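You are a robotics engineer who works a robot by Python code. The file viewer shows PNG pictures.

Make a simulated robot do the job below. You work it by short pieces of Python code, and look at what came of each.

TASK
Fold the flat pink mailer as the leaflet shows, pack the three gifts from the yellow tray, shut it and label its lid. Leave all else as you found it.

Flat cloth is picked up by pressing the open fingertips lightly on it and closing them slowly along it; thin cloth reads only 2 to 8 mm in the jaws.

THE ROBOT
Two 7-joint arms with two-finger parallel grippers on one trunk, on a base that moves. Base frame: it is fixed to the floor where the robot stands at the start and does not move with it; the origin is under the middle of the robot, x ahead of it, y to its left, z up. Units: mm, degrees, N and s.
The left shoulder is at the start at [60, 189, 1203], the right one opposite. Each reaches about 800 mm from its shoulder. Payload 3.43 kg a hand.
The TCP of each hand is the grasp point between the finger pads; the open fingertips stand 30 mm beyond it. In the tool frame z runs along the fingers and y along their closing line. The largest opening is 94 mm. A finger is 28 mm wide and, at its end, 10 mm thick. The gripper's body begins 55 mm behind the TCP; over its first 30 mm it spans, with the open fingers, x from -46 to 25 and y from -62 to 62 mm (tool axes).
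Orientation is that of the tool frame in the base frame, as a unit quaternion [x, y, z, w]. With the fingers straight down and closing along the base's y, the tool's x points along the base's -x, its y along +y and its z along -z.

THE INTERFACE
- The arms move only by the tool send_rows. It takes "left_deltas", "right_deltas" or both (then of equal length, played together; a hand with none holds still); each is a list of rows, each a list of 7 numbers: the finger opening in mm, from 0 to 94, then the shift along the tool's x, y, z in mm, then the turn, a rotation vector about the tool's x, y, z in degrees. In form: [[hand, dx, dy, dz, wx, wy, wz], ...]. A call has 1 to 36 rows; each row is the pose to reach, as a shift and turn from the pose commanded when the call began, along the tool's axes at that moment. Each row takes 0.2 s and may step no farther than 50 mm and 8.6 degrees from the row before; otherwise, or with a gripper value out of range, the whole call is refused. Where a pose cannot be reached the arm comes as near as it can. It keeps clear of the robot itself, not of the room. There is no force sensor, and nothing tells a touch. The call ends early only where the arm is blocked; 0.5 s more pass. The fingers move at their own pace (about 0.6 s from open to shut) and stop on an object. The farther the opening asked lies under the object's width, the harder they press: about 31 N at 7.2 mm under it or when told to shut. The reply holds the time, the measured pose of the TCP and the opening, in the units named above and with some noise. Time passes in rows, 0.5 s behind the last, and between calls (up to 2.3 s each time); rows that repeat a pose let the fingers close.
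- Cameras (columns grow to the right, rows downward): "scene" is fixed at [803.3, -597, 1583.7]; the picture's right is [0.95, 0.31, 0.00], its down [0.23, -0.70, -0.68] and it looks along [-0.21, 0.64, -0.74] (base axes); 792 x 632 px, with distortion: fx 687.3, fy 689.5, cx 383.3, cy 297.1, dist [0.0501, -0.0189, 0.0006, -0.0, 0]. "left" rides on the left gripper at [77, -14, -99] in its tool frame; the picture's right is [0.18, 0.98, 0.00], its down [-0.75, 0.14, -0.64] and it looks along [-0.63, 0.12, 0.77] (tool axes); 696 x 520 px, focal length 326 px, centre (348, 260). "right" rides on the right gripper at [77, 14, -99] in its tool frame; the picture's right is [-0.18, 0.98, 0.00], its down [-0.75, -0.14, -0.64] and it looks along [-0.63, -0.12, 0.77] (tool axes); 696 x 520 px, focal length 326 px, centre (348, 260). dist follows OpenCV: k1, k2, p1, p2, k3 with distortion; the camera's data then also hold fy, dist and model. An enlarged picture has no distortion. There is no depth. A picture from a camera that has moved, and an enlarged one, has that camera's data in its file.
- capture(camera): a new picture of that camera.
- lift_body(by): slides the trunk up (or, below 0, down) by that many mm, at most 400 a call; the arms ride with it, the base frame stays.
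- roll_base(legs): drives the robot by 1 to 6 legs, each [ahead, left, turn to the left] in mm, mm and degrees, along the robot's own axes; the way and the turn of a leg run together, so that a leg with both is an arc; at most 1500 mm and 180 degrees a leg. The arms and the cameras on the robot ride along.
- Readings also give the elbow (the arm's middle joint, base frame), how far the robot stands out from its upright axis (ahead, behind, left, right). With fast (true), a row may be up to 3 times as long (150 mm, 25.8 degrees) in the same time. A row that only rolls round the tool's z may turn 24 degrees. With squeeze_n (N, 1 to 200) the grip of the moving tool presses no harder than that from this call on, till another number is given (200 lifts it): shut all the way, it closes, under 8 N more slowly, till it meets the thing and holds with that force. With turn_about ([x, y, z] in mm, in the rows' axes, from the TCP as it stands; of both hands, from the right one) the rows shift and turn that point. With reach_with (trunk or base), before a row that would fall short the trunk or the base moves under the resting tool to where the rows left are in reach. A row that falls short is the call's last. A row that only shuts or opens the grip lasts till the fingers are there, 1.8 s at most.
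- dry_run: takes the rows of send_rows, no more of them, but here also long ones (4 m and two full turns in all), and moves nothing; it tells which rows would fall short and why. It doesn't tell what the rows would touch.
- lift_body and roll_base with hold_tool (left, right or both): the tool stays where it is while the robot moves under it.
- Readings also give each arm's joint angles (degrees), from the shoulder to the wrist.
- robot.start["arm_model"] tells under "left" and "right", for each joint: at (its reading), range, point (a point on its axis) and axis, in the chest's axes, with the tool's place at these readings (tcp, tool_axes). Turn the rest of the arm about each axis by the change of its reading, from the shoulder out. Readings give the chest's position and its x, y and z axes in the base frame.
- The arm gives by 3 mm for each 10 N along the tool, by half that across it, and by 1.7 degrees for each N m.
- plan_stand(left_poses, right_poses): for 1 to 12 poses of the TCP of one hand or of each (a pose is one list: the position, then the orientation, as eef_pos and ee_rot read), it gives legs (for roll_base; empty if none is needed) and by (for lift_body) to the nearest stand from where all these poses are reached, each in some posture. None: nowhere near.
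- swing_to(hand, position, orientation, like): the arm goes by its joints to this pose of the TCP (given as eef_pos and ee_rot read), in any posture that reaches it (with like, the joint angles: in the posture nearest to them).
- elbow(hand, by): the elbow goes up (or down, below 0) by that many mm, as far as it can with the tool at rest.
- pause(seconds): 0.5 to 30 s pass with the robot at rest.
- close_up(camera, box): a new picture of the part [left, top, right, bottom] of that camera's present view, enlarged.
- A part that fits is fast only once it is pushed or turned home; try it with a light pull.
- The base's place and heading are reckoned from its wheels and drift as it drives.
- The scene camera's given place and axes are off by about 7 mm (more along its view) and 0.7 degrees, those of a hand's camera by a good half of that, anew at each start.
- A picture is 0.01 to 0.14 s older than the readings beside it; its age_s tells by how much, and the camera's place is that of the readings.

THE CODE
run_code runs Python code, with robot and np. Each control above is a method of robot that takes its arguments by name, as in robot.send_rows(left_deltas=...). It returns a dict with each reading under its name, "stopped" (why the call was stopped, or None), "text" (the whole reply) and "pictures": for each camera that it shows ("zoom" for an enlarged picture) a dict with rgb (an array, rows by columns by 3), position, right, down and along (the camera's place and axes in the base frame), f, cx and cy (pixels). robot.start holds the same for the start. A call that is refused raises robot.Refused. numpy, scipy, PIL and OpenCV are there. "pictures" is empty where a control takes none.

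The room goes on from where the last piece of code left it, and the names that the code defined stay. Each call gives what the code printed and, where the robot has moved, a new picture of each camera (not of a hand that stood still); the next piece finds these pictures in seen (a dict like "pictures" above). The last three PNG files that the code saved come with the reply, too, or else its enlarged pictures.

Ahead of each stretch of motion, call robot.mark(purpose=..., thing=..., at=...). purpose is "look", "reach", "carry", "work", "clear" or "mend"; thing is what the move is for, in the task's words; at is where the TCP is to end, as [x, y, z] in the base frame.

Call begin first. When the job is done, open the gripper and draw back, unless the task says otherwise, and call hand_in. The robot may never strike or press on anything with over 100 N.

Request:
begin()

```text
The code runs in /workdir/runs/start0.
time: 0.0
left_eef_pos: [518.3, 190.6, 955.0]
left_ee_rot: [0.0, 1.0, -0.001, -0.001]
left_width: 93.8
left_joint angles: [0.3, 47.0, 12.6, 84.8, 0.0, 35.6, -0.3]
left_elbow: [330.9, 191.9, 1364.2]
right_eef_pos: [331.2, -110.4, 978.6]
right_ee_rot: [0.001, 1.0, 0.0, -0.001]
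right_width: 93.5
right_joint angles: [-16.1, 17.9, 27.6, 121.4, -0.1, 13.0, 16.2]
right_elbow: [237.8, -137.8, 1437.5]
trunk travel left (down, up): [-775.0, 215.0]
robot x, y, heading: [1.4, 0.9, -0.1]
stands out: [564.0, 230.0, 255.0, 270.0]
chest position: [1.7, -0.9, 1202.4]
chest axes: [[1.0, 0.0, -0.0019], [0.0, 1.0, -0.0003], [0.0019, 0.0003, 1.0]]
at 0 s; pictures: scene, right, left
```

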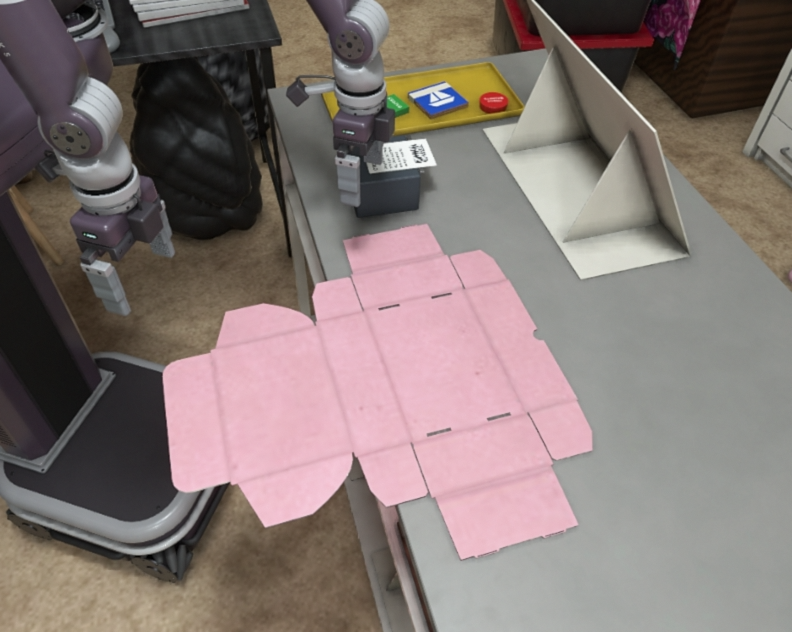

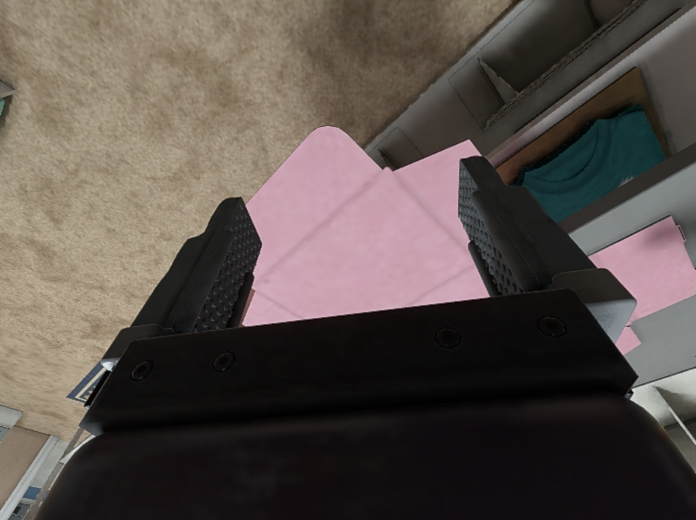

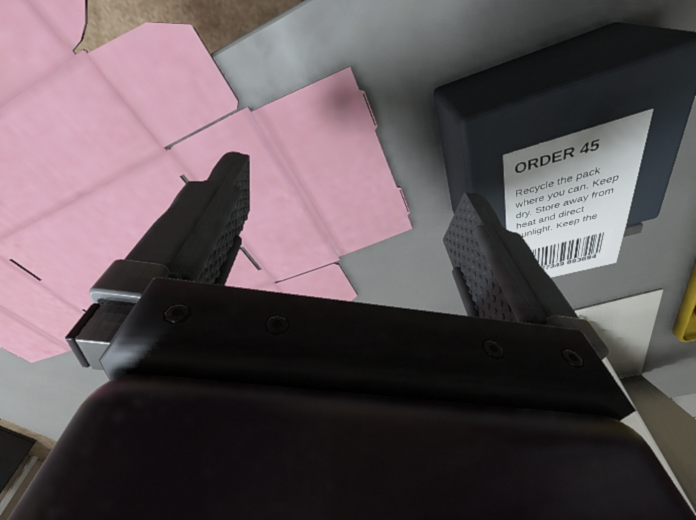

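```python
import numpy as np, cv2, json
from PIL import Image
print(robot.start.keys())
print(robot.start['text'])
print(json.dumps(robot.start['arm_model'],default=str))
for k,p in robot.start['pictures'].items():
    print(k,{a:(b if a!='rgb' else b.shape) for a,b in p.items()})
r=robot.close_up(camera='scene',box=[300,30,560,230]); Image.fromarray(r['pictures']['zoom']['rgb']).save('a.png')
r=robot.close_up(camera='scene',box=[470,0,792,290]); Image.fromarray(r['pictures']['zoom']['rgb']).save('b.png')
r=robot.close_up(camera='scene',box=[140,200,620,580]); Image.fromarray(r['pictures']['zoom']['rgb']).save('c.png')
print({a:(b if a!='rgb' else b.shape) for a,b in r['pictures']['zoom'].items()})
```

```text
dict_keys(['stopped', 'text', 'time', 'left_eef_pos', 'left_ee_rot', 'left_width', 'left_joint angles', 'left_elbow', 'right_eef_pos', 'right_ee_rot', 'right_width', 'right_joint angles', 'right_elbow', 'trunk travel left (down, up)', 'robot x, y, heading', 'stands out', 'chest position', 'chest axes', 'pictures', 'arm_model'])
time: 0.0
left_eef_pos: [518.3, 190.6, 955.0]
left_ee_rot: [0.0, 1.0, -0.001, -0.001]
left_width: 93.8
left_joint angles: [0.3, 47.0, 12.6, 84.8, 0.0, 35.6, -0.3]
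left_elbow: [330.9, 191.9, 1364.2]
right_eef_pos: [331.2, -110.4, 978.6]
right_ee_rot: [0.001, 1.0, 0.0, -0.001]
right_width: 93.5
right_joint angles: [-16.1, 17.9, 27.6, 121.4, -0.1, 13.0, 16.2]
right_elbow: [237.8, -137.8, 1437.5]
trunk travel left (down, up): [-775.0, 215.0]
robot x, y, heading: [1.4, 0.9, -0.1]
stands out: [564.0, 230.0, 255.0, 270.0]
chest position: [1.7, -0.9, 1202.4]
chest axes: [[1.0, 0.0, -0.0019], [0.0, 1.0, -0.0003], [0.0019, 0.0003, 1.0]]
{"left": {"at": [0.27, 47.0, 12.6, 84.77, -0.01, 35.59, -0.27], "range": [[-129.0, 129.0], [-18.0, 155.0], [-26.0, 95.0], [2.0, 147.0], [-164.0, 164.0], [-115.0, 55.0], [-172.0, 172.0]], "point": [[57.9, 188.5, -99.4], [57.8, 188.5, 0.6], [173.7, 189.0, 109.1], [328.1, 189.8, 159.8], [406.8, 190.1, 109.8], [514.2, 190.7, -39.5], [514.4, 190.7, -109.5]], "axis": [[-0.0019, -0.0003, 1.0], [-0.0047, 1.0, 0.0002], [-0.0047, 1.0, 0.0002], [-0.0047, 1.0, 0.0002], [-0.5841, -0.003, 0.8117], [-0.0046, 1.0, 0.0003], [-0.0027, -0.0003, 1.0]], "slides": [false, false, false, false, false, false, false], "tcp": [514.7, 190.7, -244.5], "tool_axes": [[-1.0, 0.0001, -0.0027], [0.0001, 1.0, 0.0003], [0.0027, 0.0003, -1.0]]}, "right": {"at": [-16.11, 17.94, 27.65, 121.4, -0.06, 12.96, 16.17], "range": [[-129.0, 129.0], [-18.0, 155.0], [-26.0, 95.0], [2.0, 147.0], [-164.0, 164.0], [-115.0, 55.0], [-172.0, 172.0]], "point": [[57.9, -189.1, -99.5], [57.8, -189.1, 0.5], [104.5, -175.6, 151.6], [236.6, -137.4, 238.2], [287.9, -122.6, 161.7], [328.0, -111.1, -17.4], [328.2, -111.1, -87.4]], "axis": [[0.0019, 0.0003, -1.0], [-0.2776, 0.9607, -0.0003], [-0.2776, 0.9607, -0.0003], [-0.2776, 0.9607, -0.0003], [0.218, 0.0627, -0.9739], [-0.2785, 0.9604, -0.0005], [0.0027, 0.0003, -1.0]], "slides": [false, false, false, false, false, false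, false], "tcp": [328.5, -111.0, -222.4], "tool_axes": [[-1.0, 0.0, -0.0027], [0.0, 1.0, 0.0003], [0.0027, 0.0003, -1.0]]}}
scene {'position': array([ 803.3, -597. , 1583.7]), 'right': array([0.9499, 0.3126, 0.    ]), 'down': array([ 0.2306, -0.7007, -0.6752]), 'along': array([-0.211 ,  0.6413, -0.7377]), 'f': 687.3, 'cx': 383.3, 'cy': 297.1, 'fy': 689.5, 'dist': array([ 0.0501, -0.0189,  0.0006, -0.    ,  0.    ]), 'model': 'radial', 'age_s': 0.066, 'rgb': (632, 792, 3)}
right {'position': array([ 254.6,  -96.1, 1078.8]), 'right': array([ 1.828e-01,  9.831e-01, -7.000e-04]), 'down': array([ 0.7556, -0.14  ,  0.6399]), 'along': array([ 0.6291, -0.1175, -0.7684]), 'f': 326.0, 'cx': 348.0, 'cy': 260.0, 'age_s': 0.05, 'rgb': (520, 696, 3)}
left {'position': array([ 440.8,  175.3, 1055. ]), 'right': array([-1.859e-01,  9.825e-01,  3.000e-04]), 'down': array([0.7544, 0.1426, 0.6407]), 'along': array([ 0.6295,  0.1194, -0.7678]), 'f': 326.0, 'cx': 348.0, 'cy': 260.0, 'age_s': 0.026, 'rgb': (520, 696, 3)}
{'position': array([ 803.3, -597. , 1583.7]), 'right': array([0.9499, 0.3126, 0.    ]), 'down': array([ 0.2306, -0.7007, -0.6752]), 'along': array([-0.211 ,  0.6413, -0.7377]), 'f': 1141.3, 'cx': 401.2, 'cy': 164.2, 'age_s': 0.066, 'rgb': (632, 792, 3)}
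at 0 s; pictures: a.png, b.png, c.png
```

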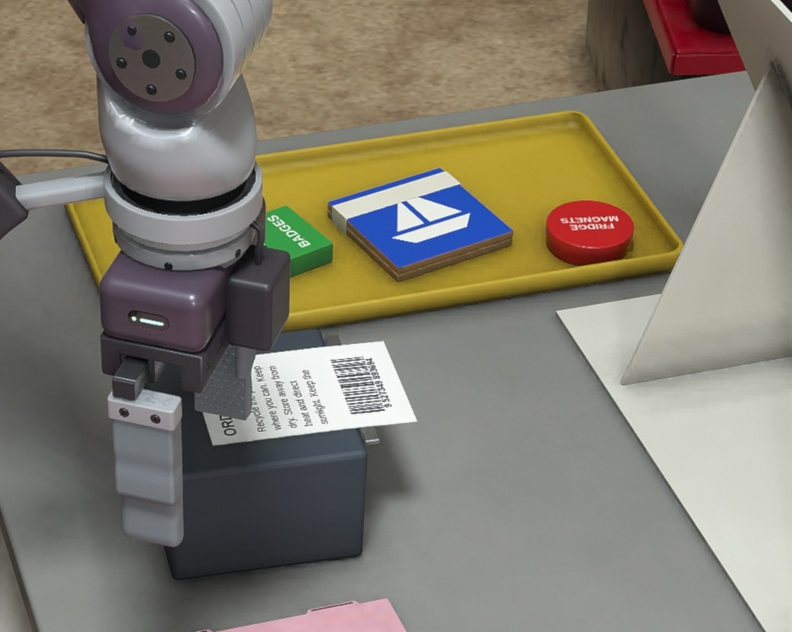

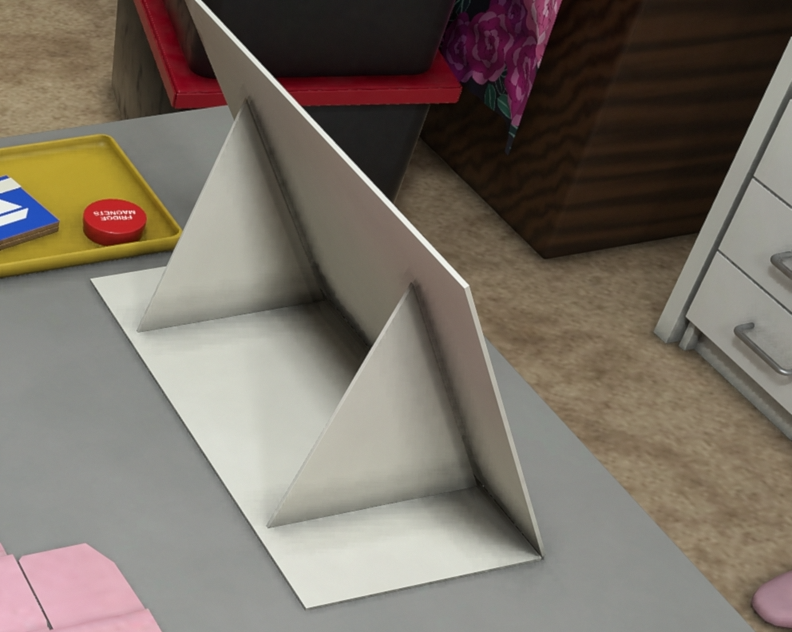

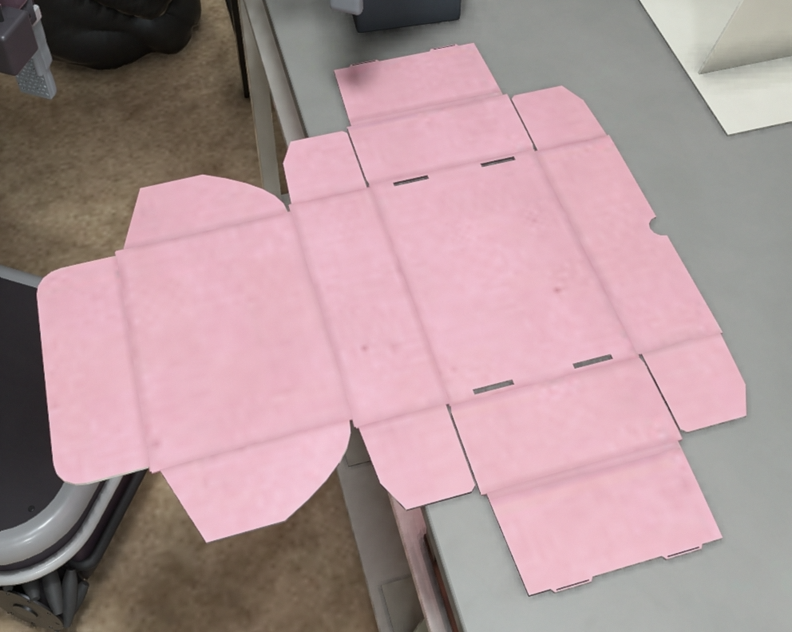

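```python
from scipy.spatial.transform import Rotation as Rot
np.set_printoptions(precision=1,suppress=True,linewidth=160)
def ray(p,u,v):
    fx=p['f']; fy=p.get('fy',fx)
    if 'dist' in p:
        K=np.array([[fx,0,p['cx']],[0,fy,p['cy']],[0,0,1.]])
        x,y=cv2.undistortPoints(np.array([[[u,v]]],float),K,np.array(p['dist'],float))[0,0]
    else:
        x=(u-p['cx'])/fx; y=(v-p['cy'])/fy
    d=x*np.array(p['right'])+y*np.array(p['down'])+np.array(p['along'])
    return np.array(p['position'],float),d/np.linalg.norm(d)
def onz(p,u,v,z):
    o,d=ray(p,u,v); return o+d*(z-o[2])/d[2]
def proj(p,X):
    X=np.atleast_2d(np.array(X,float))-p['position']
    x=X@p['right'];y=X@p['down'];z=X@p['along']; x=x/z;y=y/z
    if 'dist' in p:
        k1,k2,p1,p2,k3=p['dist']; r2=x*x+y*y; s=1+k1*r2+k2*r2**2+k3*r2**3
        x,y=x*s+2*p1*x*y+p2*(r2+2*x*x), y*s+p1*(r2+2*y*y)+2*p2*x*y
    return np.c_[p['f']*x+p['cx'],p.get('fy',p['f'])*y+p['cy']]
def tri(*obs):
    A=np.zeros((3,3));b=np.zeros(3);R=[]
    for p,u,v in obs:
        o,d=ray(p,u,v);M=np.eye(3)-np.outer(d,d);A+=M;b+=M@o;R.append((o,M))
    X=np.linalg.solve(A,b)
    return X,np.array([np.linalg.norm(M@(X-o)) for o,M in R])
P0=robot.start['pictures']; S=P0['scene'];L=P0['left'];Rr=P0['right']
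Z=r['pictures']['zoom']
print(tri((Z,335,70),(L,350,68)))
print(tri((Z,474,43),(L,412,229)))
print(tri((Z,349,127),(L,250,108)))
print(tri((Z,367,186),(L,166,149)))
print(tri((Z,288,210),(L,76,53)))
print(tri((Z,150,470),(Rr,388,168)))
print(tri((Z,207,542),(Rr,471,140)))
print(tri((Z,529,595),(Rr,672,216)))
def up(p,name,s=2,box=None):
    im=Image.fromarray(p['rgb'])
    if box: im=im.crop(box)
    im.resize((im.width*s,im.height*s),Image.LANCZOS).save(name)
up(S,'a.png');up(L,'b.png')
```

```text
(array([479.1, 183.2, 804. ]), array([2.3, 2.3]))
(array([598.6, 265.6, 803.4]), array([0.5, 0.5]))
(array([518.4, 116.2, 800. ]), array([2.4, 2.4]))
(array([560.7,  50.6, 800.5]), array([3.3, 3.3]))
(array([503.6,   1.5, 799.5]), array([4.1, 4.1]))
(array([ 441.7, -129.4,  609.2]), array([60.3, 60.3]))
(array([467.6, -56.5, 500.1]), array([130.9, 130.9]))
(array([641.6,   4.7, 700.6]), array([261., 261.]))
at 0 s; pictures: a.png, b.png
```

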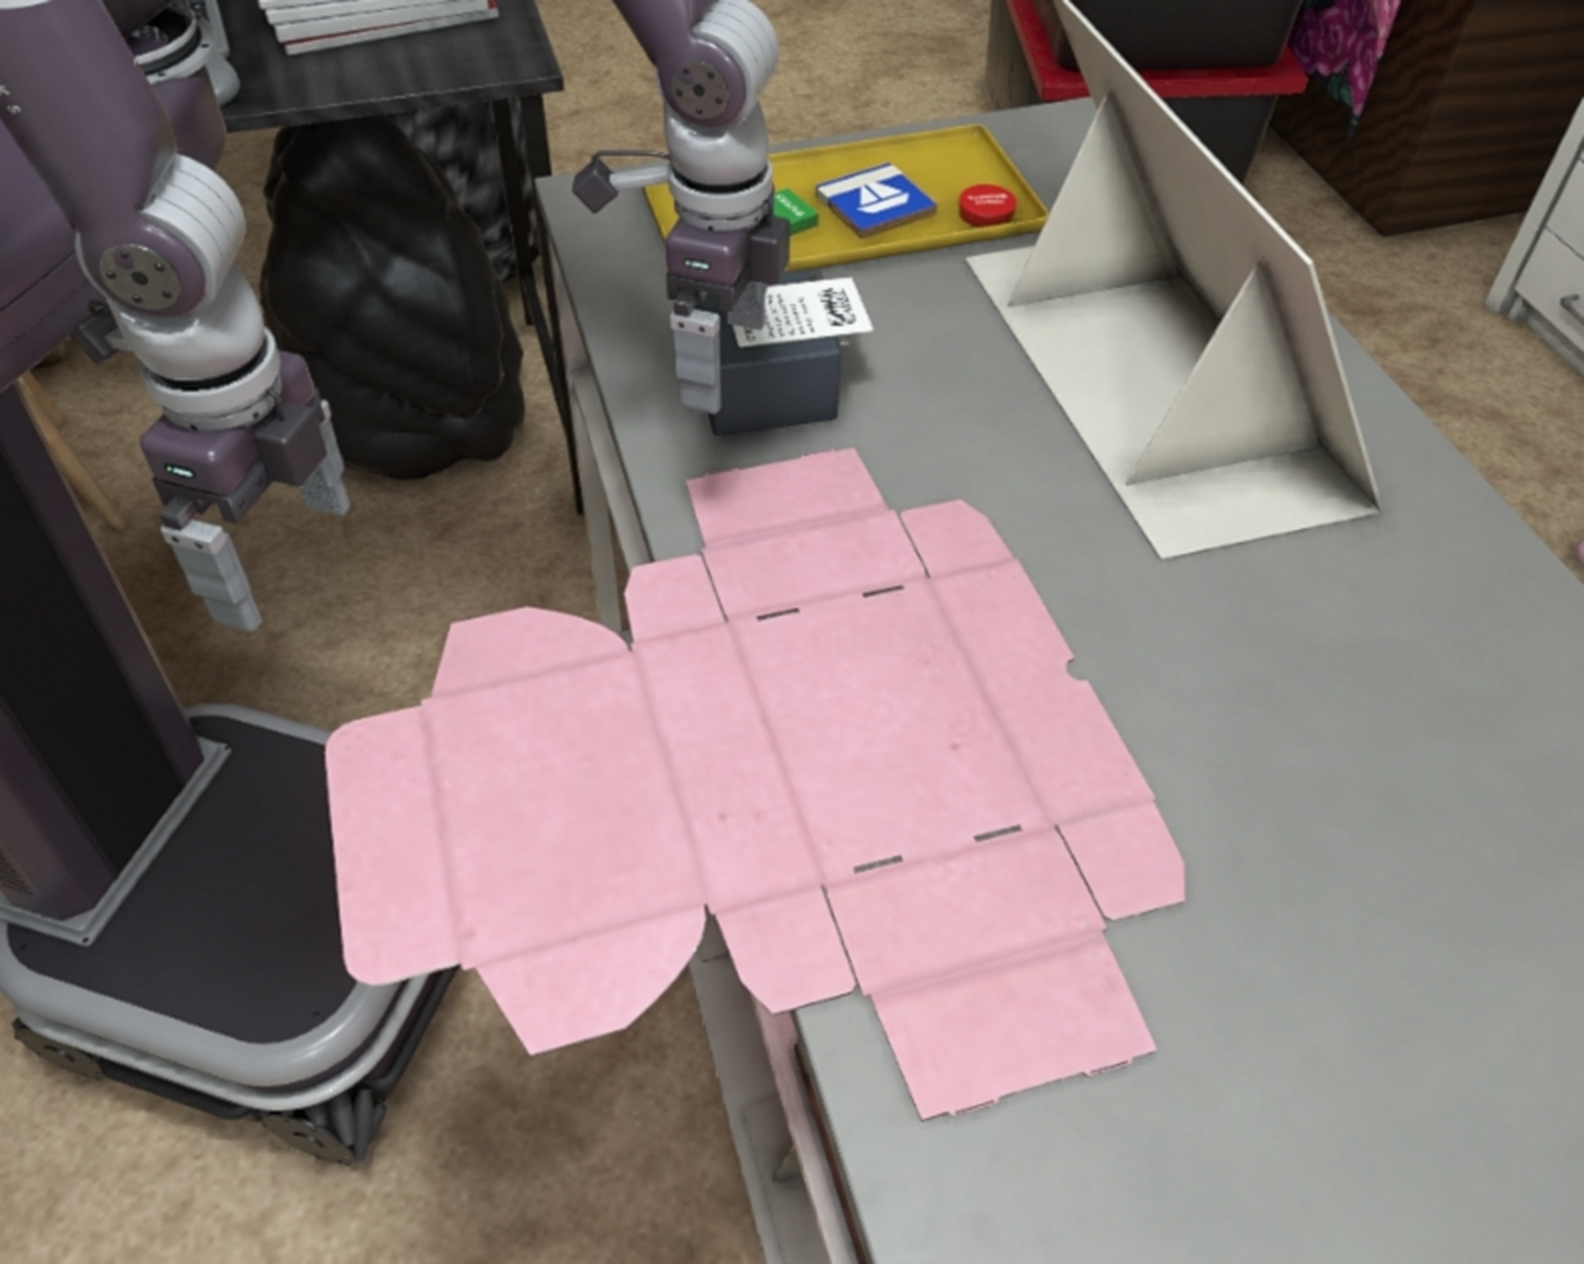

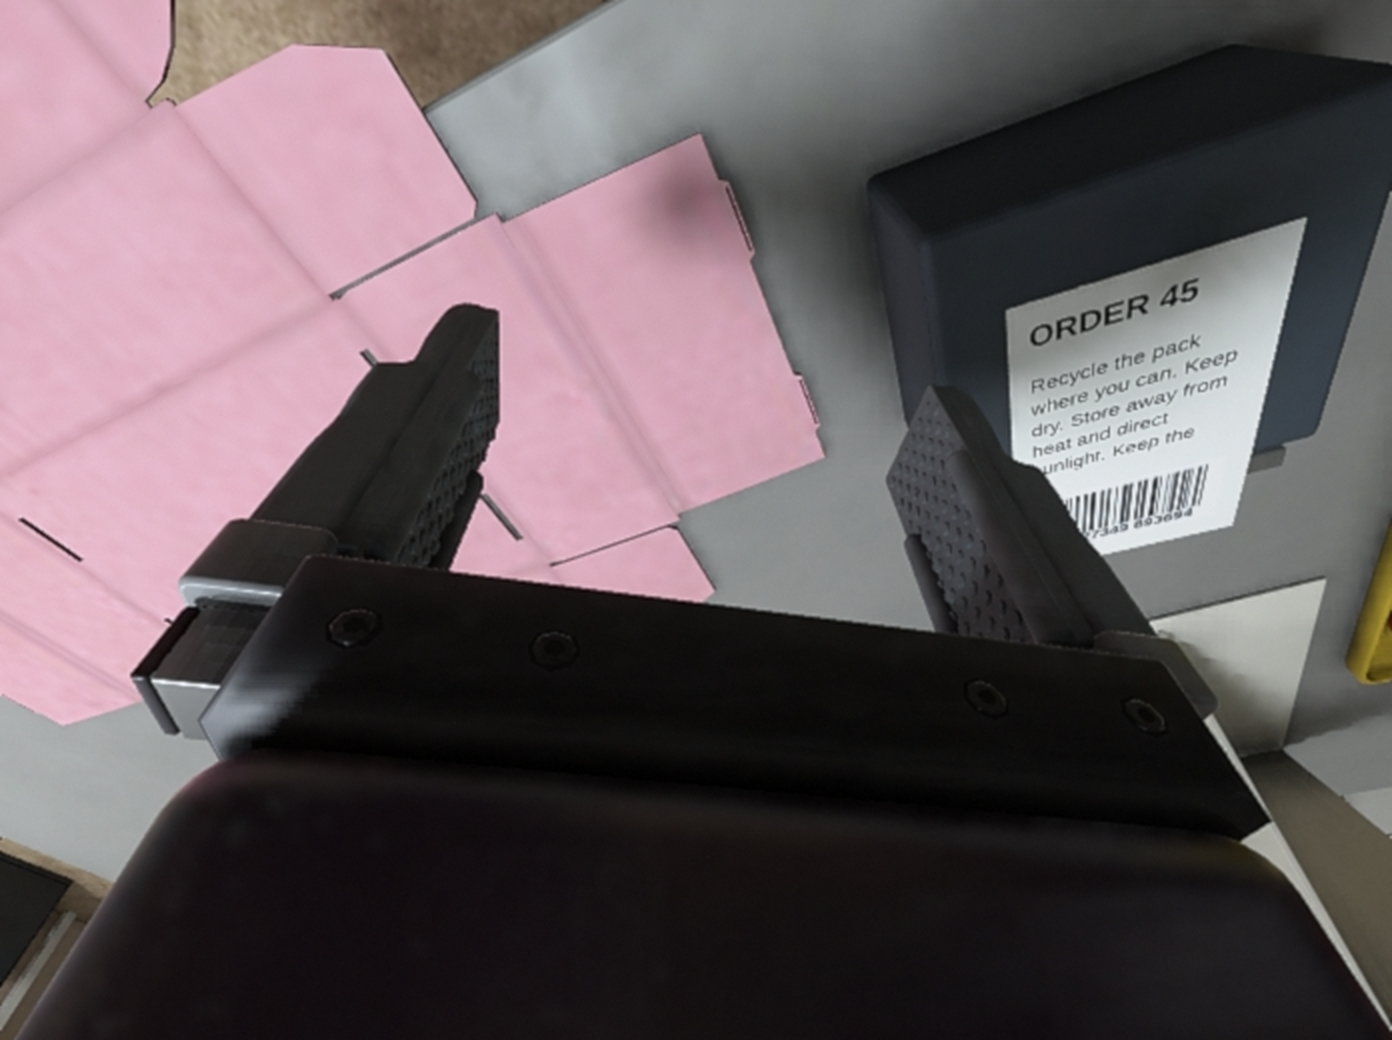

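```python
def ortho(p,z,x0,x1,y0,y1,s=1.0,name=None,grid=50,frame=None):
    # picture: up = +x, left = +y  (or frame axes)
    xs=np.arange(x1,x0,-1/s); ys=np.arange(y1,y0,-1/s)
    YY,XX=np.meshgrid(ys,xs)
    Pn=np.stack([XX.ravel(),YY.ravel(),np.full(XX.size,z,float)],1)
    if frame is not None: Pn=frame(Pn)
    uv=proj(p,Pn).astype(np.float32)
    beh=((Pn-p['position'])@p['along'])<=1
    uv[beh]=-10
    im=cv2.remap(p['rgb'],uv[:,0].reshape(XX.shape),uv[:,1].reshape(XX.shape),cv2.INTER_CUBIC)
    im=np.ascontiguousarray(im)
    if grid:
        ov=im.copy()
        for x in np.arange(np.ceil(x0/grid)*grid,x1,grid):
            v=int(round((x1-x)*s)); cv2.line(ov,(0,v),(im.shape[1],v),(0,0,255),1); cv2.putText(im,str(int(x)),(2,v-2),0,0.4,(255,255,0),1);cv2.putText(ov,str(int(x)),(2,v-2),0,0.4,(255,255,0),1)
        for y in np.arange(np.ceil(y0/grid)*grid,y1,grid):
            u=int(round((y1-y)*s)); cv2.line(ov,(u,0),(u,im.shape[0]),(0,0,255),1); cv2.putText(im,str(int(y)),(u+2,12),0,0.4,(255,255,0),1);cv2.putText(ov,str(int(y)),(u+2,12),0,0.4,(255,255,0),1)
        im=cv2.addWeighted(im,0.7,ov,0.3,0)
    if name: Image.fromarray(im).save(name)
    return im
ortho(S,801,200,1300,-600,900,0.9,'a.png',100);
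for n,(u,v) in dict(stand_near=(1163/2,557/2),stand_far=(1378/2,511/2),stand_l=(967/2,258/2)).items(): print(n,onz(S,u,v,801))
```

```text
stand_near [863.8 218.8 801. ]
stand_far [1020.9  324.7  801. ]
stand_l [627.2 572.3 801. ]
at 0 s; pictures: a.png
```

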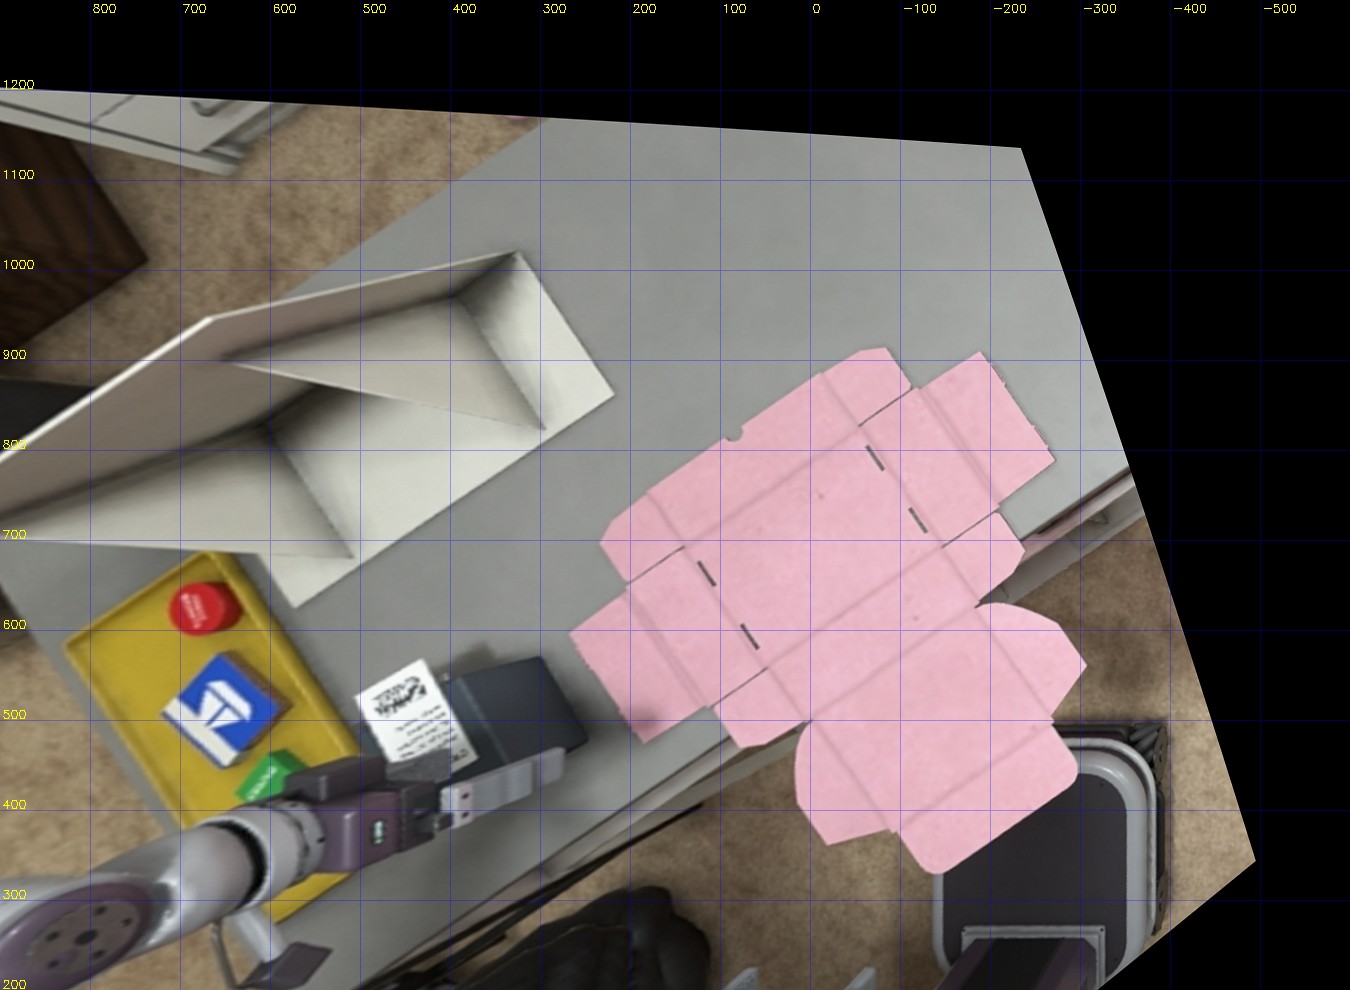

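```python
def cu(cam,box,name=None):
    p=robot.close_up(camera=cam,box=[int(b) for b in box])['pictures']['zoom']
    if name: Image.fromarray(p['rgb']).save(name)
    return p
Za=cu('scene',[420,430,600,574],'a.png')
Zb=cu('scene',[470,230,620,350],'b.png')
Zc=cu('left',[220,40,440,280],'c.png')
th=np.radians(34); U=np.array([np.cos(th),np.sin(th),0]);V=np.array([-np.sin(th),np.cos(th),0])
def uvz(X): return np.array([X@U,X@V,X[2]])
a=onz(S,1378/2,511/2,801); print(uvz(a))
o,d=ray(S,1312/2,262/2); t=((a-o)@V)/(d@V); print('top corner',uvz(o+t*d))
for n,(u,v) in dict(edge1=(798/2,1015/2),edge2=(872/2,1260/2),edge3=(538/2,180/2),edge4=(650/2,555/2),far=(1340/2,325/2),far2=(1580/2,595/2),leftend=(1080/2,102/2)).items(): print(n,uvz(onz(S,u,v,800)))
for z in (0,100,150,200,250): print(z,onz(S,350/2,1085/2,z),onz(S,200/2,708/2,z),onz(S,0,960/2,z))
```

```text
[1028.  -301.7  801. ]
top corner [ 882.2 -301.7 1063.7]
edge1 [ 452.4 -588.4  800. ]
edge2 [ 451.1 -729.6  800. ]
edge3 [455.6 382.  800. ]
edge4 [ 449.7 -188.4  800. ]
far [1132.8  -73.2  800. ]
far2 [1123.  -422.9  800. ]
leftend [1074.9  375.8  800. ]
0 [ 130.  -108.7    0. ] [-356.2  314.2    0. ] [-361.6  -99.6    0. ]
100 [ 172.5 -139.5  100. ] [-282.9  256.7  100. ] [-288. -131.  100.]
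150 [ 193.7 -155.   150. ] [-246.3  227.9  150. ] [-251.3 -146.7  150. ]
200 [ 215.  -170.4  200. ] [-209.7  199.2  200. ] [-214.5 -162.4  200. ]
250 [ 236.2 -185.8  250. ] [-173.1  170.4  250. ] [-177.7 -178.1  250. ]
at 0 s; pictures: a.png, b.png, c.png
```

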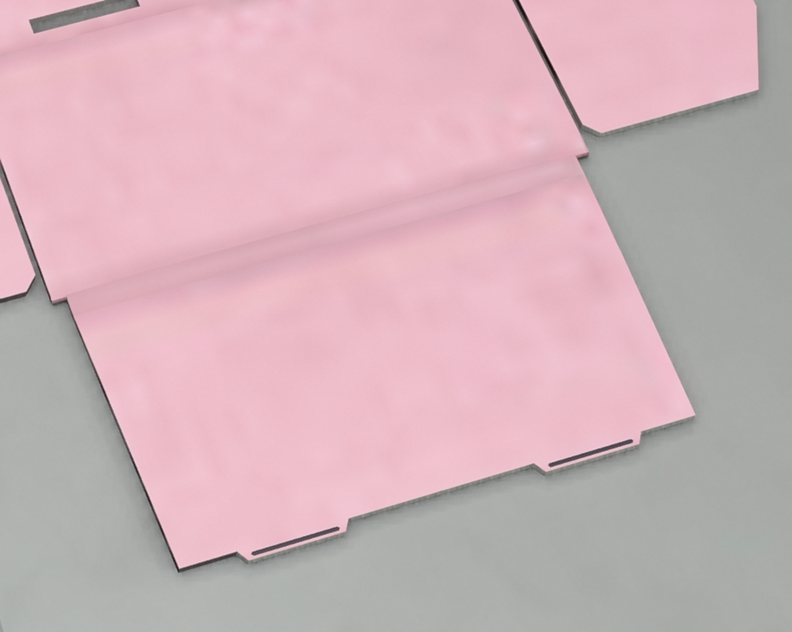

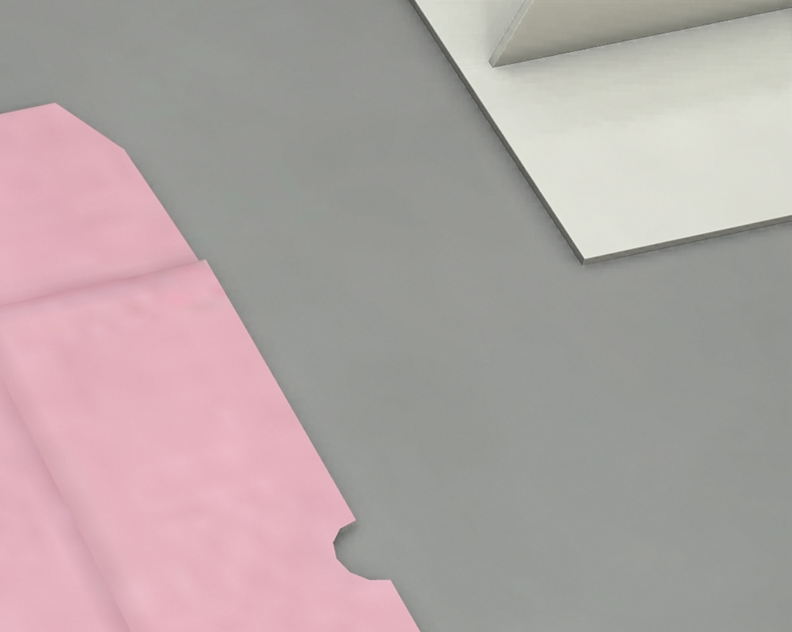

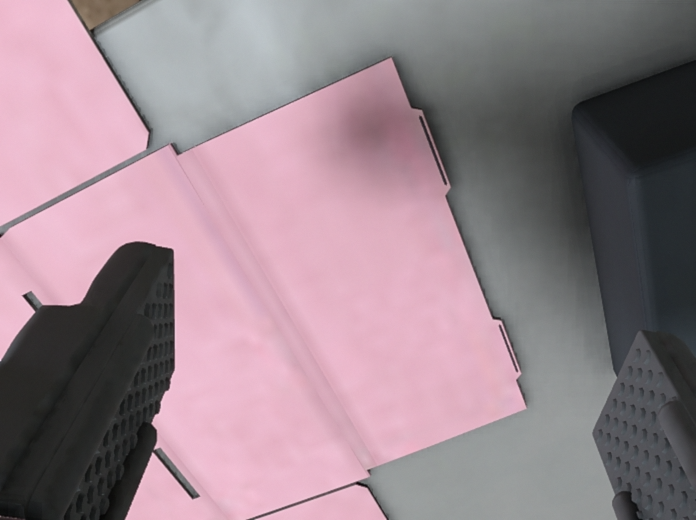

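```python
def T2B(P):
    P=np.array(P,float); return P[...,0:1]*U+P[...,1:2]*V+P[...,2:3]*np.array([0,0,1.])
def B2T(X):
    X=np.array(X,float); return np.stack([X@U,X@V,X[...,2]],-1)
Zr=cu('scene',[340,380,620,580]); Zl=cu('scene',[300,205,560,375]); Zk=cu('scene',[150,290,400,540])
ortho(Zr,801.5,400,740,-670,-380,3.5,'a.png',20,T2B);
ortho(Zl,801.5,400,740,-390,-100,3.5,'b.png',20,T2B);
Rk=cu('right',[220,100,520,330],'c.png')
for z in (200,250,300): print(z,onz(S,87/2,935/2,z),onz(S,225/2,748/2,z))
```

```text
200 [-144.8 -109.2  200. ] [-145.2  155.2  200. ]
250 [-110.5 -126.8  250. ] [-110.9  128.1  250. ]
300 [ -76.3 -144.4  300. ] [-76.6 100.9 300. ]
at 0 s; pictures: a.png, b.png, c.png
```

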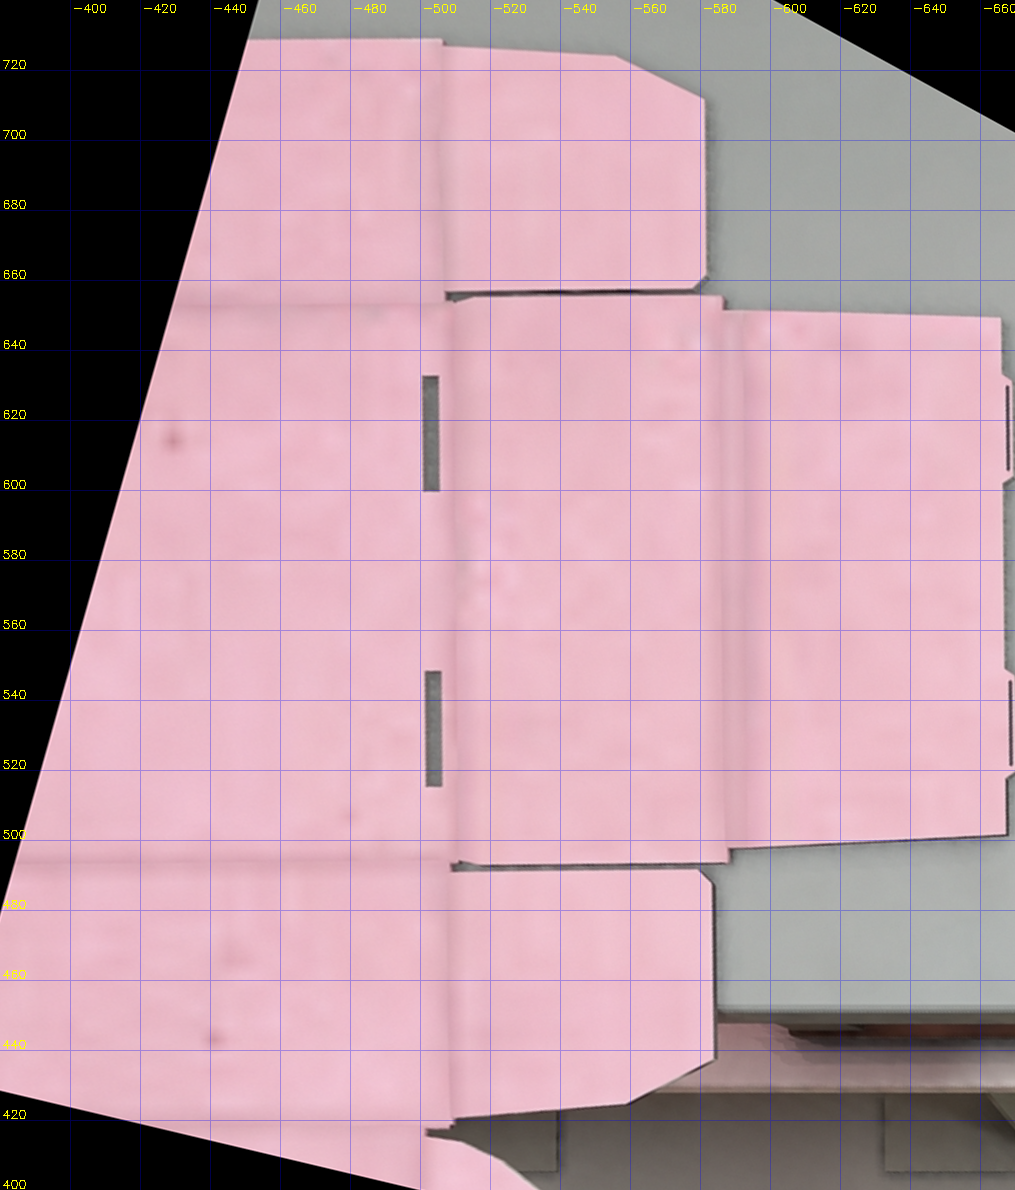

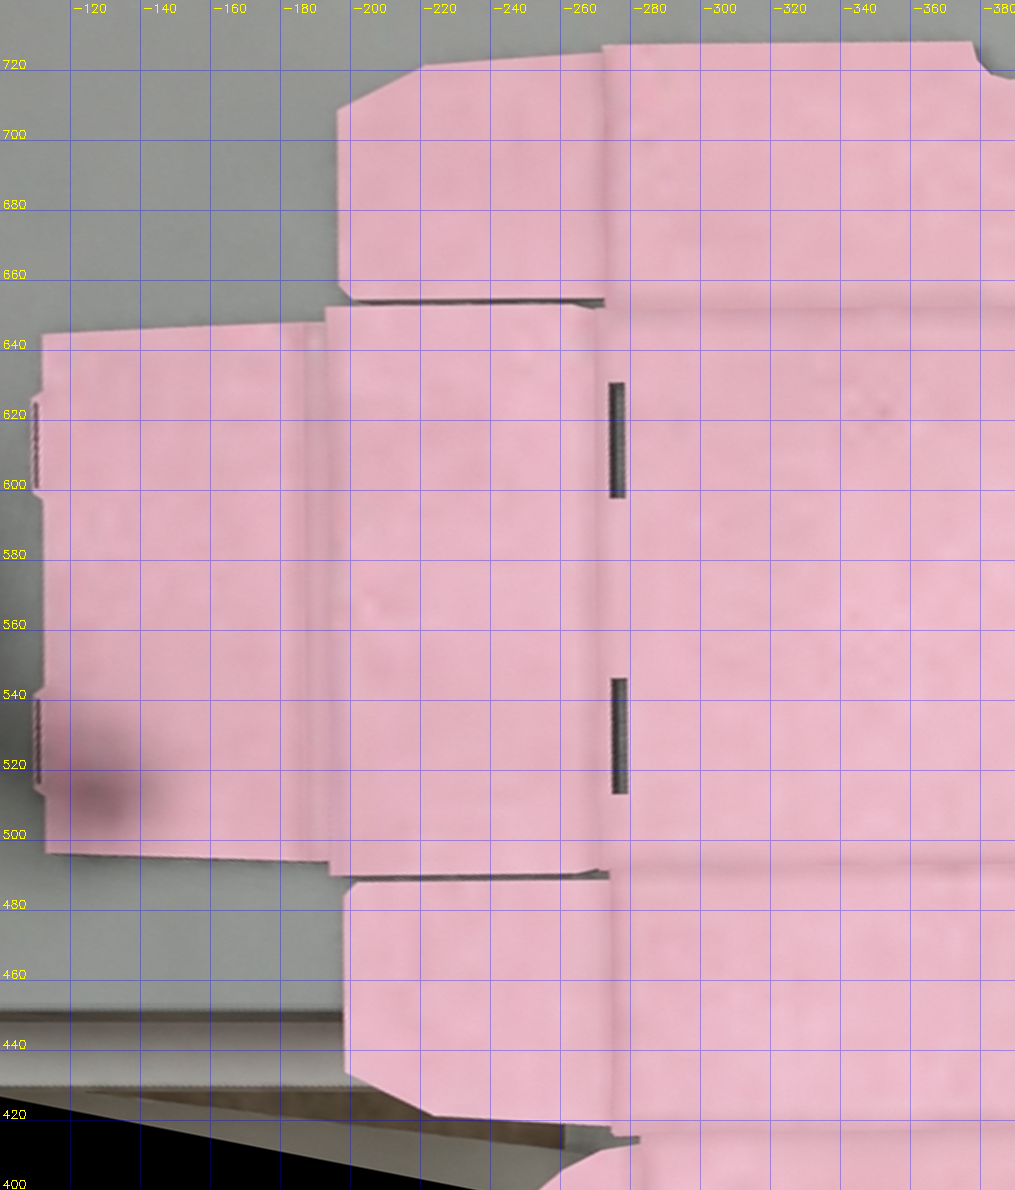

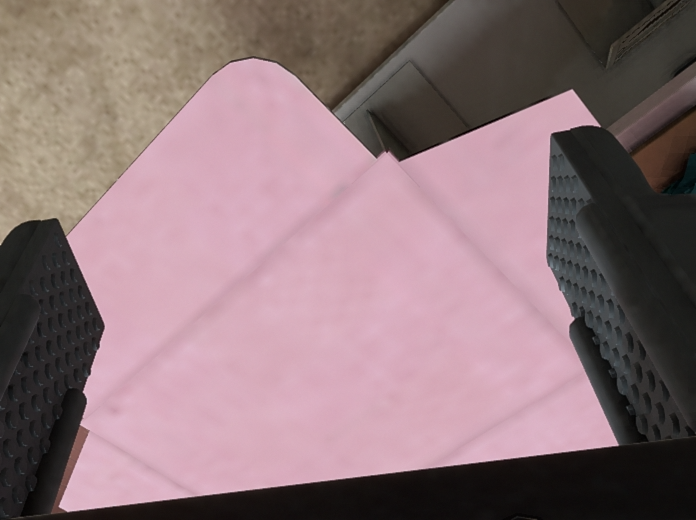

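```python
for n,a,b in [('lid L corner',(117,251),(388,152)),('dust tip',(141,188),(572,90)),('lid R corner',(150,470),(82,428))]:
    X,e=tri((Z,*a),(Rk,*b)); print(n,B2T(X),e)
AM=robot.start['arm_model']
def fk(side,q,full=False):
    m=AM[side]; R=np.eye(3); t=np.zeros(3); pts=[]
    for i in range(7):
        ax=np.array(m['axis'][i]); ax=ax/np.linalg.norm(ax); p=np.array(m['point'][i])
        pts.append(R@p+t)
        Ri=Rot.from_rotvec(ax*np.radians(q[i]-m['at'][i])).as_matrix()
        t=t+R@(p-Ri@p); R=R@Ri
    P=R@np.array(m['tcp'])+t; Q=R@np.array(m['tool_axes']).T
    return (P,Q,np.array(pts)) if full else (P,Q)
from scipy.optimize import least_squares
def ik(side,P,Q,q0,chest,w=0.02):
    # P,Q in base frame ; chest=(pos,heading deg)
    C=Rot.from_euler('z',chest[1],degrees=True).as_matrix()
    Pc=C.T@(np.array(P)-chest[0]); Qc=C.T@Q
    rg=np.array(AM[side]['range']); q0=np.clip(np.array(q0,float),rg[:,0]+3.1,rg[:,1]-3.1)
    def f(q):
        p,r=fk(side,q); return np.r_[p-Pc,200*Rot.from_matrix(r@Qc.T).as_rotvec(),w*(q-q0)]
    s=least_squares(f,q0,bounds=(rg[:,0]+3,rg[:,1]-3),max_nfev=60)
    return s.x,np.linalg.norm(s.fun[:6])
print(fk('left',AM['left']['at'],True))
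print(fk('left',[0,0,0,2,0,0,0],True))
print(fk('right',[0,0,0,2,0,0,0],True))
for n,uv in dict(tin=(493,98),book=(437,97),badges=(395,102)).items(): print(n,B2T(onz(S,*uv,820)))
```

```text
lid L corner [ 265.2 -284.4  802.2] [4.3 4.3]
dust tip [ 293.6 -220.   805.8] [3.6 3.6]
lid R corner [ 268.2 -499.5  801.2] [6.2 6.2]
(array([ 514.7,  190.7, -244.5]), array([[-1.,  0.,  0.],
       [ 0.,  1.,  0.],
       [-0.,  0., -1.]]), array([[  57.9,  188.5,  -99.4],
       [  57.8,  188.5,    0.6],
       [ 173.7,  189. ,  109.1],
       [ 328.1,  189.8,  159.8],
       [ 406.8,  190.1,  109.8],
       [ 514.2,  190.7,  -39.5],
       [ 514.4,  190.7, -109.5]]))
(array([ 73. , 188.3, 794.5]), array([[ 1.,  0.,  0.],
       [-0.,  1., -0.],
       [-0.,  0.,  1.]]), array([[ 57.9, 188.5, -99.4],
       [ 57.8, 188.5,   0.6],
       [ 57.5, 188.4, 159.4],
       [ 91.9, 188.5, 318.2],
       [ 60.1, 188.4, 405.8],
       [ 66.2, 188.4, 589.7],
       [ 68.5, 188.4, 659.6]]))
(array([  73.1, -189.3,  794.5]), array([[ 1., -0.,  0.],
       [ 0.,  1., -0.],
       [-0.,  0.,  1.]]), array([[  57.9, -189.1,  -99.5],
       [  57.8, -189.1,    0.5],
       [  57.5, -189.2,  159.2],
       [  91.9, -189.2,  318.1],
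       [  60.1, -189.3,  405.8],
       [  66.2, -189.3,  589.6],
       [  68.5, -189.4,  659.5]]))
tin [885.9 194.5 820. ]
book [777.8 229.5 820. ]
badges [690.2 235.3 820. ]
at 0 s; pictures: none, as the robot has not moved
```

```python
def leg(cur,tgt):
    dth=np.radians(tgt[2]-cur[2]); c,s=np.cos(np.radians(cur[2])),np.sin(np.radians(cur[2]))
    d=np.array([[c,s],[-s,c]])@(np.array(tgt[:2])-np.array(cur[:2]))
    if abs(dth)>1e-4:
        A=np.array([[np.sin(dth),-(1-np.cos(dth))],[1-np.cos(dth),np.sin(dth)]])/dth
        d=np.linalg.solve(A,d)
    return [float(d[0]),float(d[1]),float(tgt[2]-cur[2])]
tg=T2B([170,-389,0]); lg=leg([1.4,0.9,-0.1],[tg[0],tg[1],34.3]); print(tg,lg)
robot.mark(purpose='reach',thing='pink mailer',at=[float(x) for x in T2B([688,-199,955])])
last=robot.roll_base(legs=[lg]); print(last['text'])
```

```text
[ 358.5 -227.4    0. ] [278.29989436367026, -328.13600317200684, 34.4]
time: 3.1
left_eef_pos: [665.8, 228.6, 956.1]
left_ee_rot: [-0.303, 0.953, -0.001, -0.002]
left_width: 93.8
left_joint angles: [0.3, 47.1, 12.5, 84.7, 0.0, 35.7, -0.3]
left_elbow: [514.9, 119.1, 1361.9]
right_eef_pos: [688.7, -126.3, 978.1]
right_ee_rot: [-0.304, 0.953, 0.0, -0.002]
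right_width: 93.5
right_joint angles: [-16.1, 18.0, 27.6, 121.3, 0.0, 13.1, 16.1]
right_elbow: [624.8, -200.5, 1440.6]
trunk travel left (down, up): [-775.0, 215.0]
robot x, y, heading: [352.5, -230.0, 35.3]
stands out: [565.0, 251.0, 265.0, 270.0]
chest position: [354.2, -226.5, 1202.9]
chest axes: [[0.8163, 0.5776, -0.0022], [-0.5776, 0.8163, 0.0001], [0.0019, 0.0012, 1.0]]
at 3 s; pictures: scene, right, left
```

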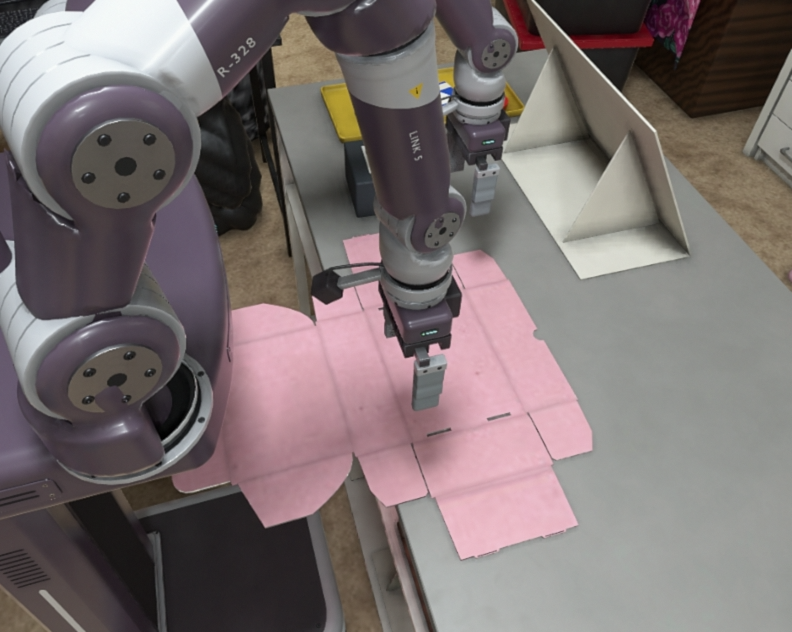

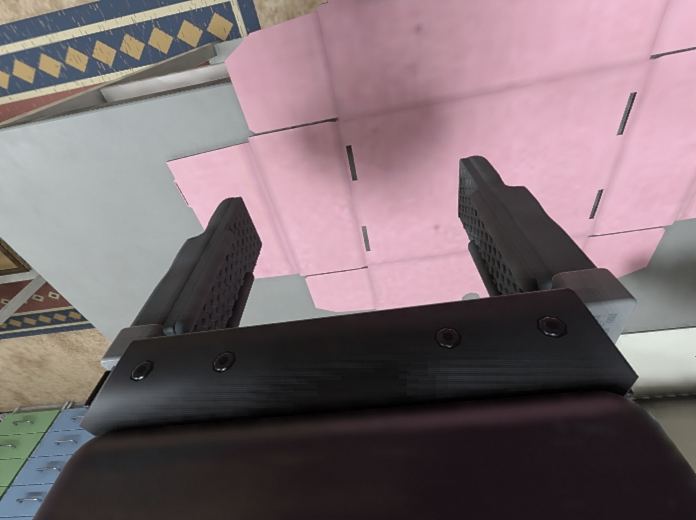

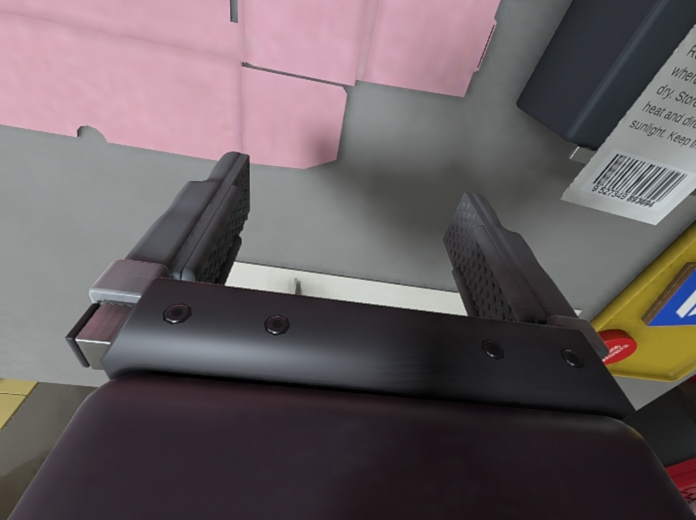

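```python
P1=dict(seen)
CAM={'left':(np.array([77,-14,-99.]),),'right':(np.array([77,14,-99.]),)}
# camera in tool frame from readings
def pose(rd,side): return np.array(rd[side+'_eef_pos'],float),Rot.from_quat(rd[side+'_ee_rot']).as_matrix()
CT={}
for s in ('left','right'):
    P,Q=pose(robot.start,s); p=P0[s]
    CT[s]=(Q.T@(p['position']-P),Q.T@np.c_[p['right'],p['down'],p['along']])
    print(s,CT[s][0],np.round(CT[s][1],3).tolist())
def camat(side,P,Q):
    t,R=CT[side]; M=Q@R
    return dict(position=P+Q@t,right=M[:,0],down=M[:,1],along=M[:,2],f=326.,cx=348.,cy=260.)
def chest_of(rd): return np.array(rd['chest position'],float),rd['robot x, y, heading'][2]
def fkb(side,q,ch,full=False):
    C=Rot.from_euler('z',ch[1],degrees=True).as_matrix()
    P,Q,pts=fk(side,q,True)
    return (C@P+ch[0],C@Q,pts@C.T+ch[0]) if full else (C@P+ch[0],C@Q)
ch=chest_of(last)
leaf=T2B([[1028,-302,801],[1028,124,801],[882,124,1064],[882,-302,1064]])
nrm=T2B([0.874,0,0.485])
from scipy.optimize import minimize
rg=np.array(AM['left']['range'])
def cost(q,ch,show=False):
    P,Q=fkb('left',q,ch); c=camat('left',P,Q); uv=proj(c,leaf)
    lim=150+ (uv[:,0]-230)*0.16
    pen=np.maximum(0,10-uv[:,0]).sum()+np.maximum(0,uv[:,0]-686).sum()+np.maximum(0,8-uv[:,1]).sum()+np.maximum(0,uv[:,1]-lim).sum()
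    d=c['position']-leaf.mean(0); g=np.degrees(np.arcsin(d@nrm/np.linalg.norm(d)))
    tip=P+30*Q[:,2]
    pen+=max(0,1130-tip[2])
    if show: print(q,'TCP',B2T(P),'cam',B2T(c['position']),g,uv.tolist(),pen)
    return -g+pen*0.2
best={}
for lift in (0,150):
  c2=(ch[0]+[0,0,lift],ch[1])
  for q7 in (160,-160):
    s=minimize(cost,[10,55,10,25,0,50,q7],args=(c2,),bounds=[(a+6,b-6) for a,b in rg],method='Powell',options=dict(maxiter=30))
    print(lift); cost(s.x,c2,True); best[lift,q7]=s.x
```

```text
left [ 77.7 -15.5 -99.8] [[0.186, -0.753, -0.631], [0.982, 0.141, 0.121], [-0.002, -0.642, 0.766]]
right [  76.8   14.1 -100. ] [[-0.181, -0.755, -0.631], [0.983, -0.138, -0.116], [0.0, -0.641, 0.767]]
code8:37: OptimizeWarning: Initial guess is not within the specified bounds
  s=minimize(cost,[10,55,10,25,0,50,q7],args=(c2,),bounds=[(a+6,b-6) for a,b in rg],method='Powell',options=dict(maxiter=30))
0
[ 10.2  55.   12.2 141.    7.4  49.  165.5] TCP [ 218.7 -216.8 1023.2] cam [ 328.5 -182.2  968.7] -56.66128406339949 [[184.17591573597926, 191.19977978567718], [384.7902876327439, 175.86551133044227], [429.4016723300212, 25.719613904571162], [118.36615919072236, 8.000006197025982]] 163.17017771546475
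0
[  9.1  55.   10.   28.9  -1.4  49.  -25.4] TCP [ 893.1  -68.8 1184.4] cam [ 770.2  -72.3 1217.8] -3.900781499369192 [[70.69879021665992, -19.663163957960194], [463.90927285318975, -83.65314746025354], [717.5245638182564, -80.74872102809081], [-231.54210155768783, 76.15308207407071]] 481.1316978222488
150
[ 19.2  58.3  18.1 141.  -16.3  49.  157.8] TCP [ 169.1 -168.9 1187.8] cam [ 277.7 -181.6 1122.3] -44.80096169009857 [[318.41592508920525, 215.01613600953743], [484.452186024648, 146.76368114210834], [503.7659706924278, 8.000133476885708], [256.9586296434344, 120.94075792119787]] 50.869587995264595
150
[   3.2   57.8   16.   141.    -3.9   49.  -158.1] TCP [ 187.  -188.1 1184.8] cam [ 292.6 -144.4 1128.4] -44.296457517495675 [[179.01890783860878, 145.72560556218457], [350.3107718309276, 226.97657617728402], [429.2241953768172, 155.7186329667984], [192.89516522112862, 7.99994549611398]] 61.60948749622878
at 3 s; pictures: none, as the robot has not moved
```

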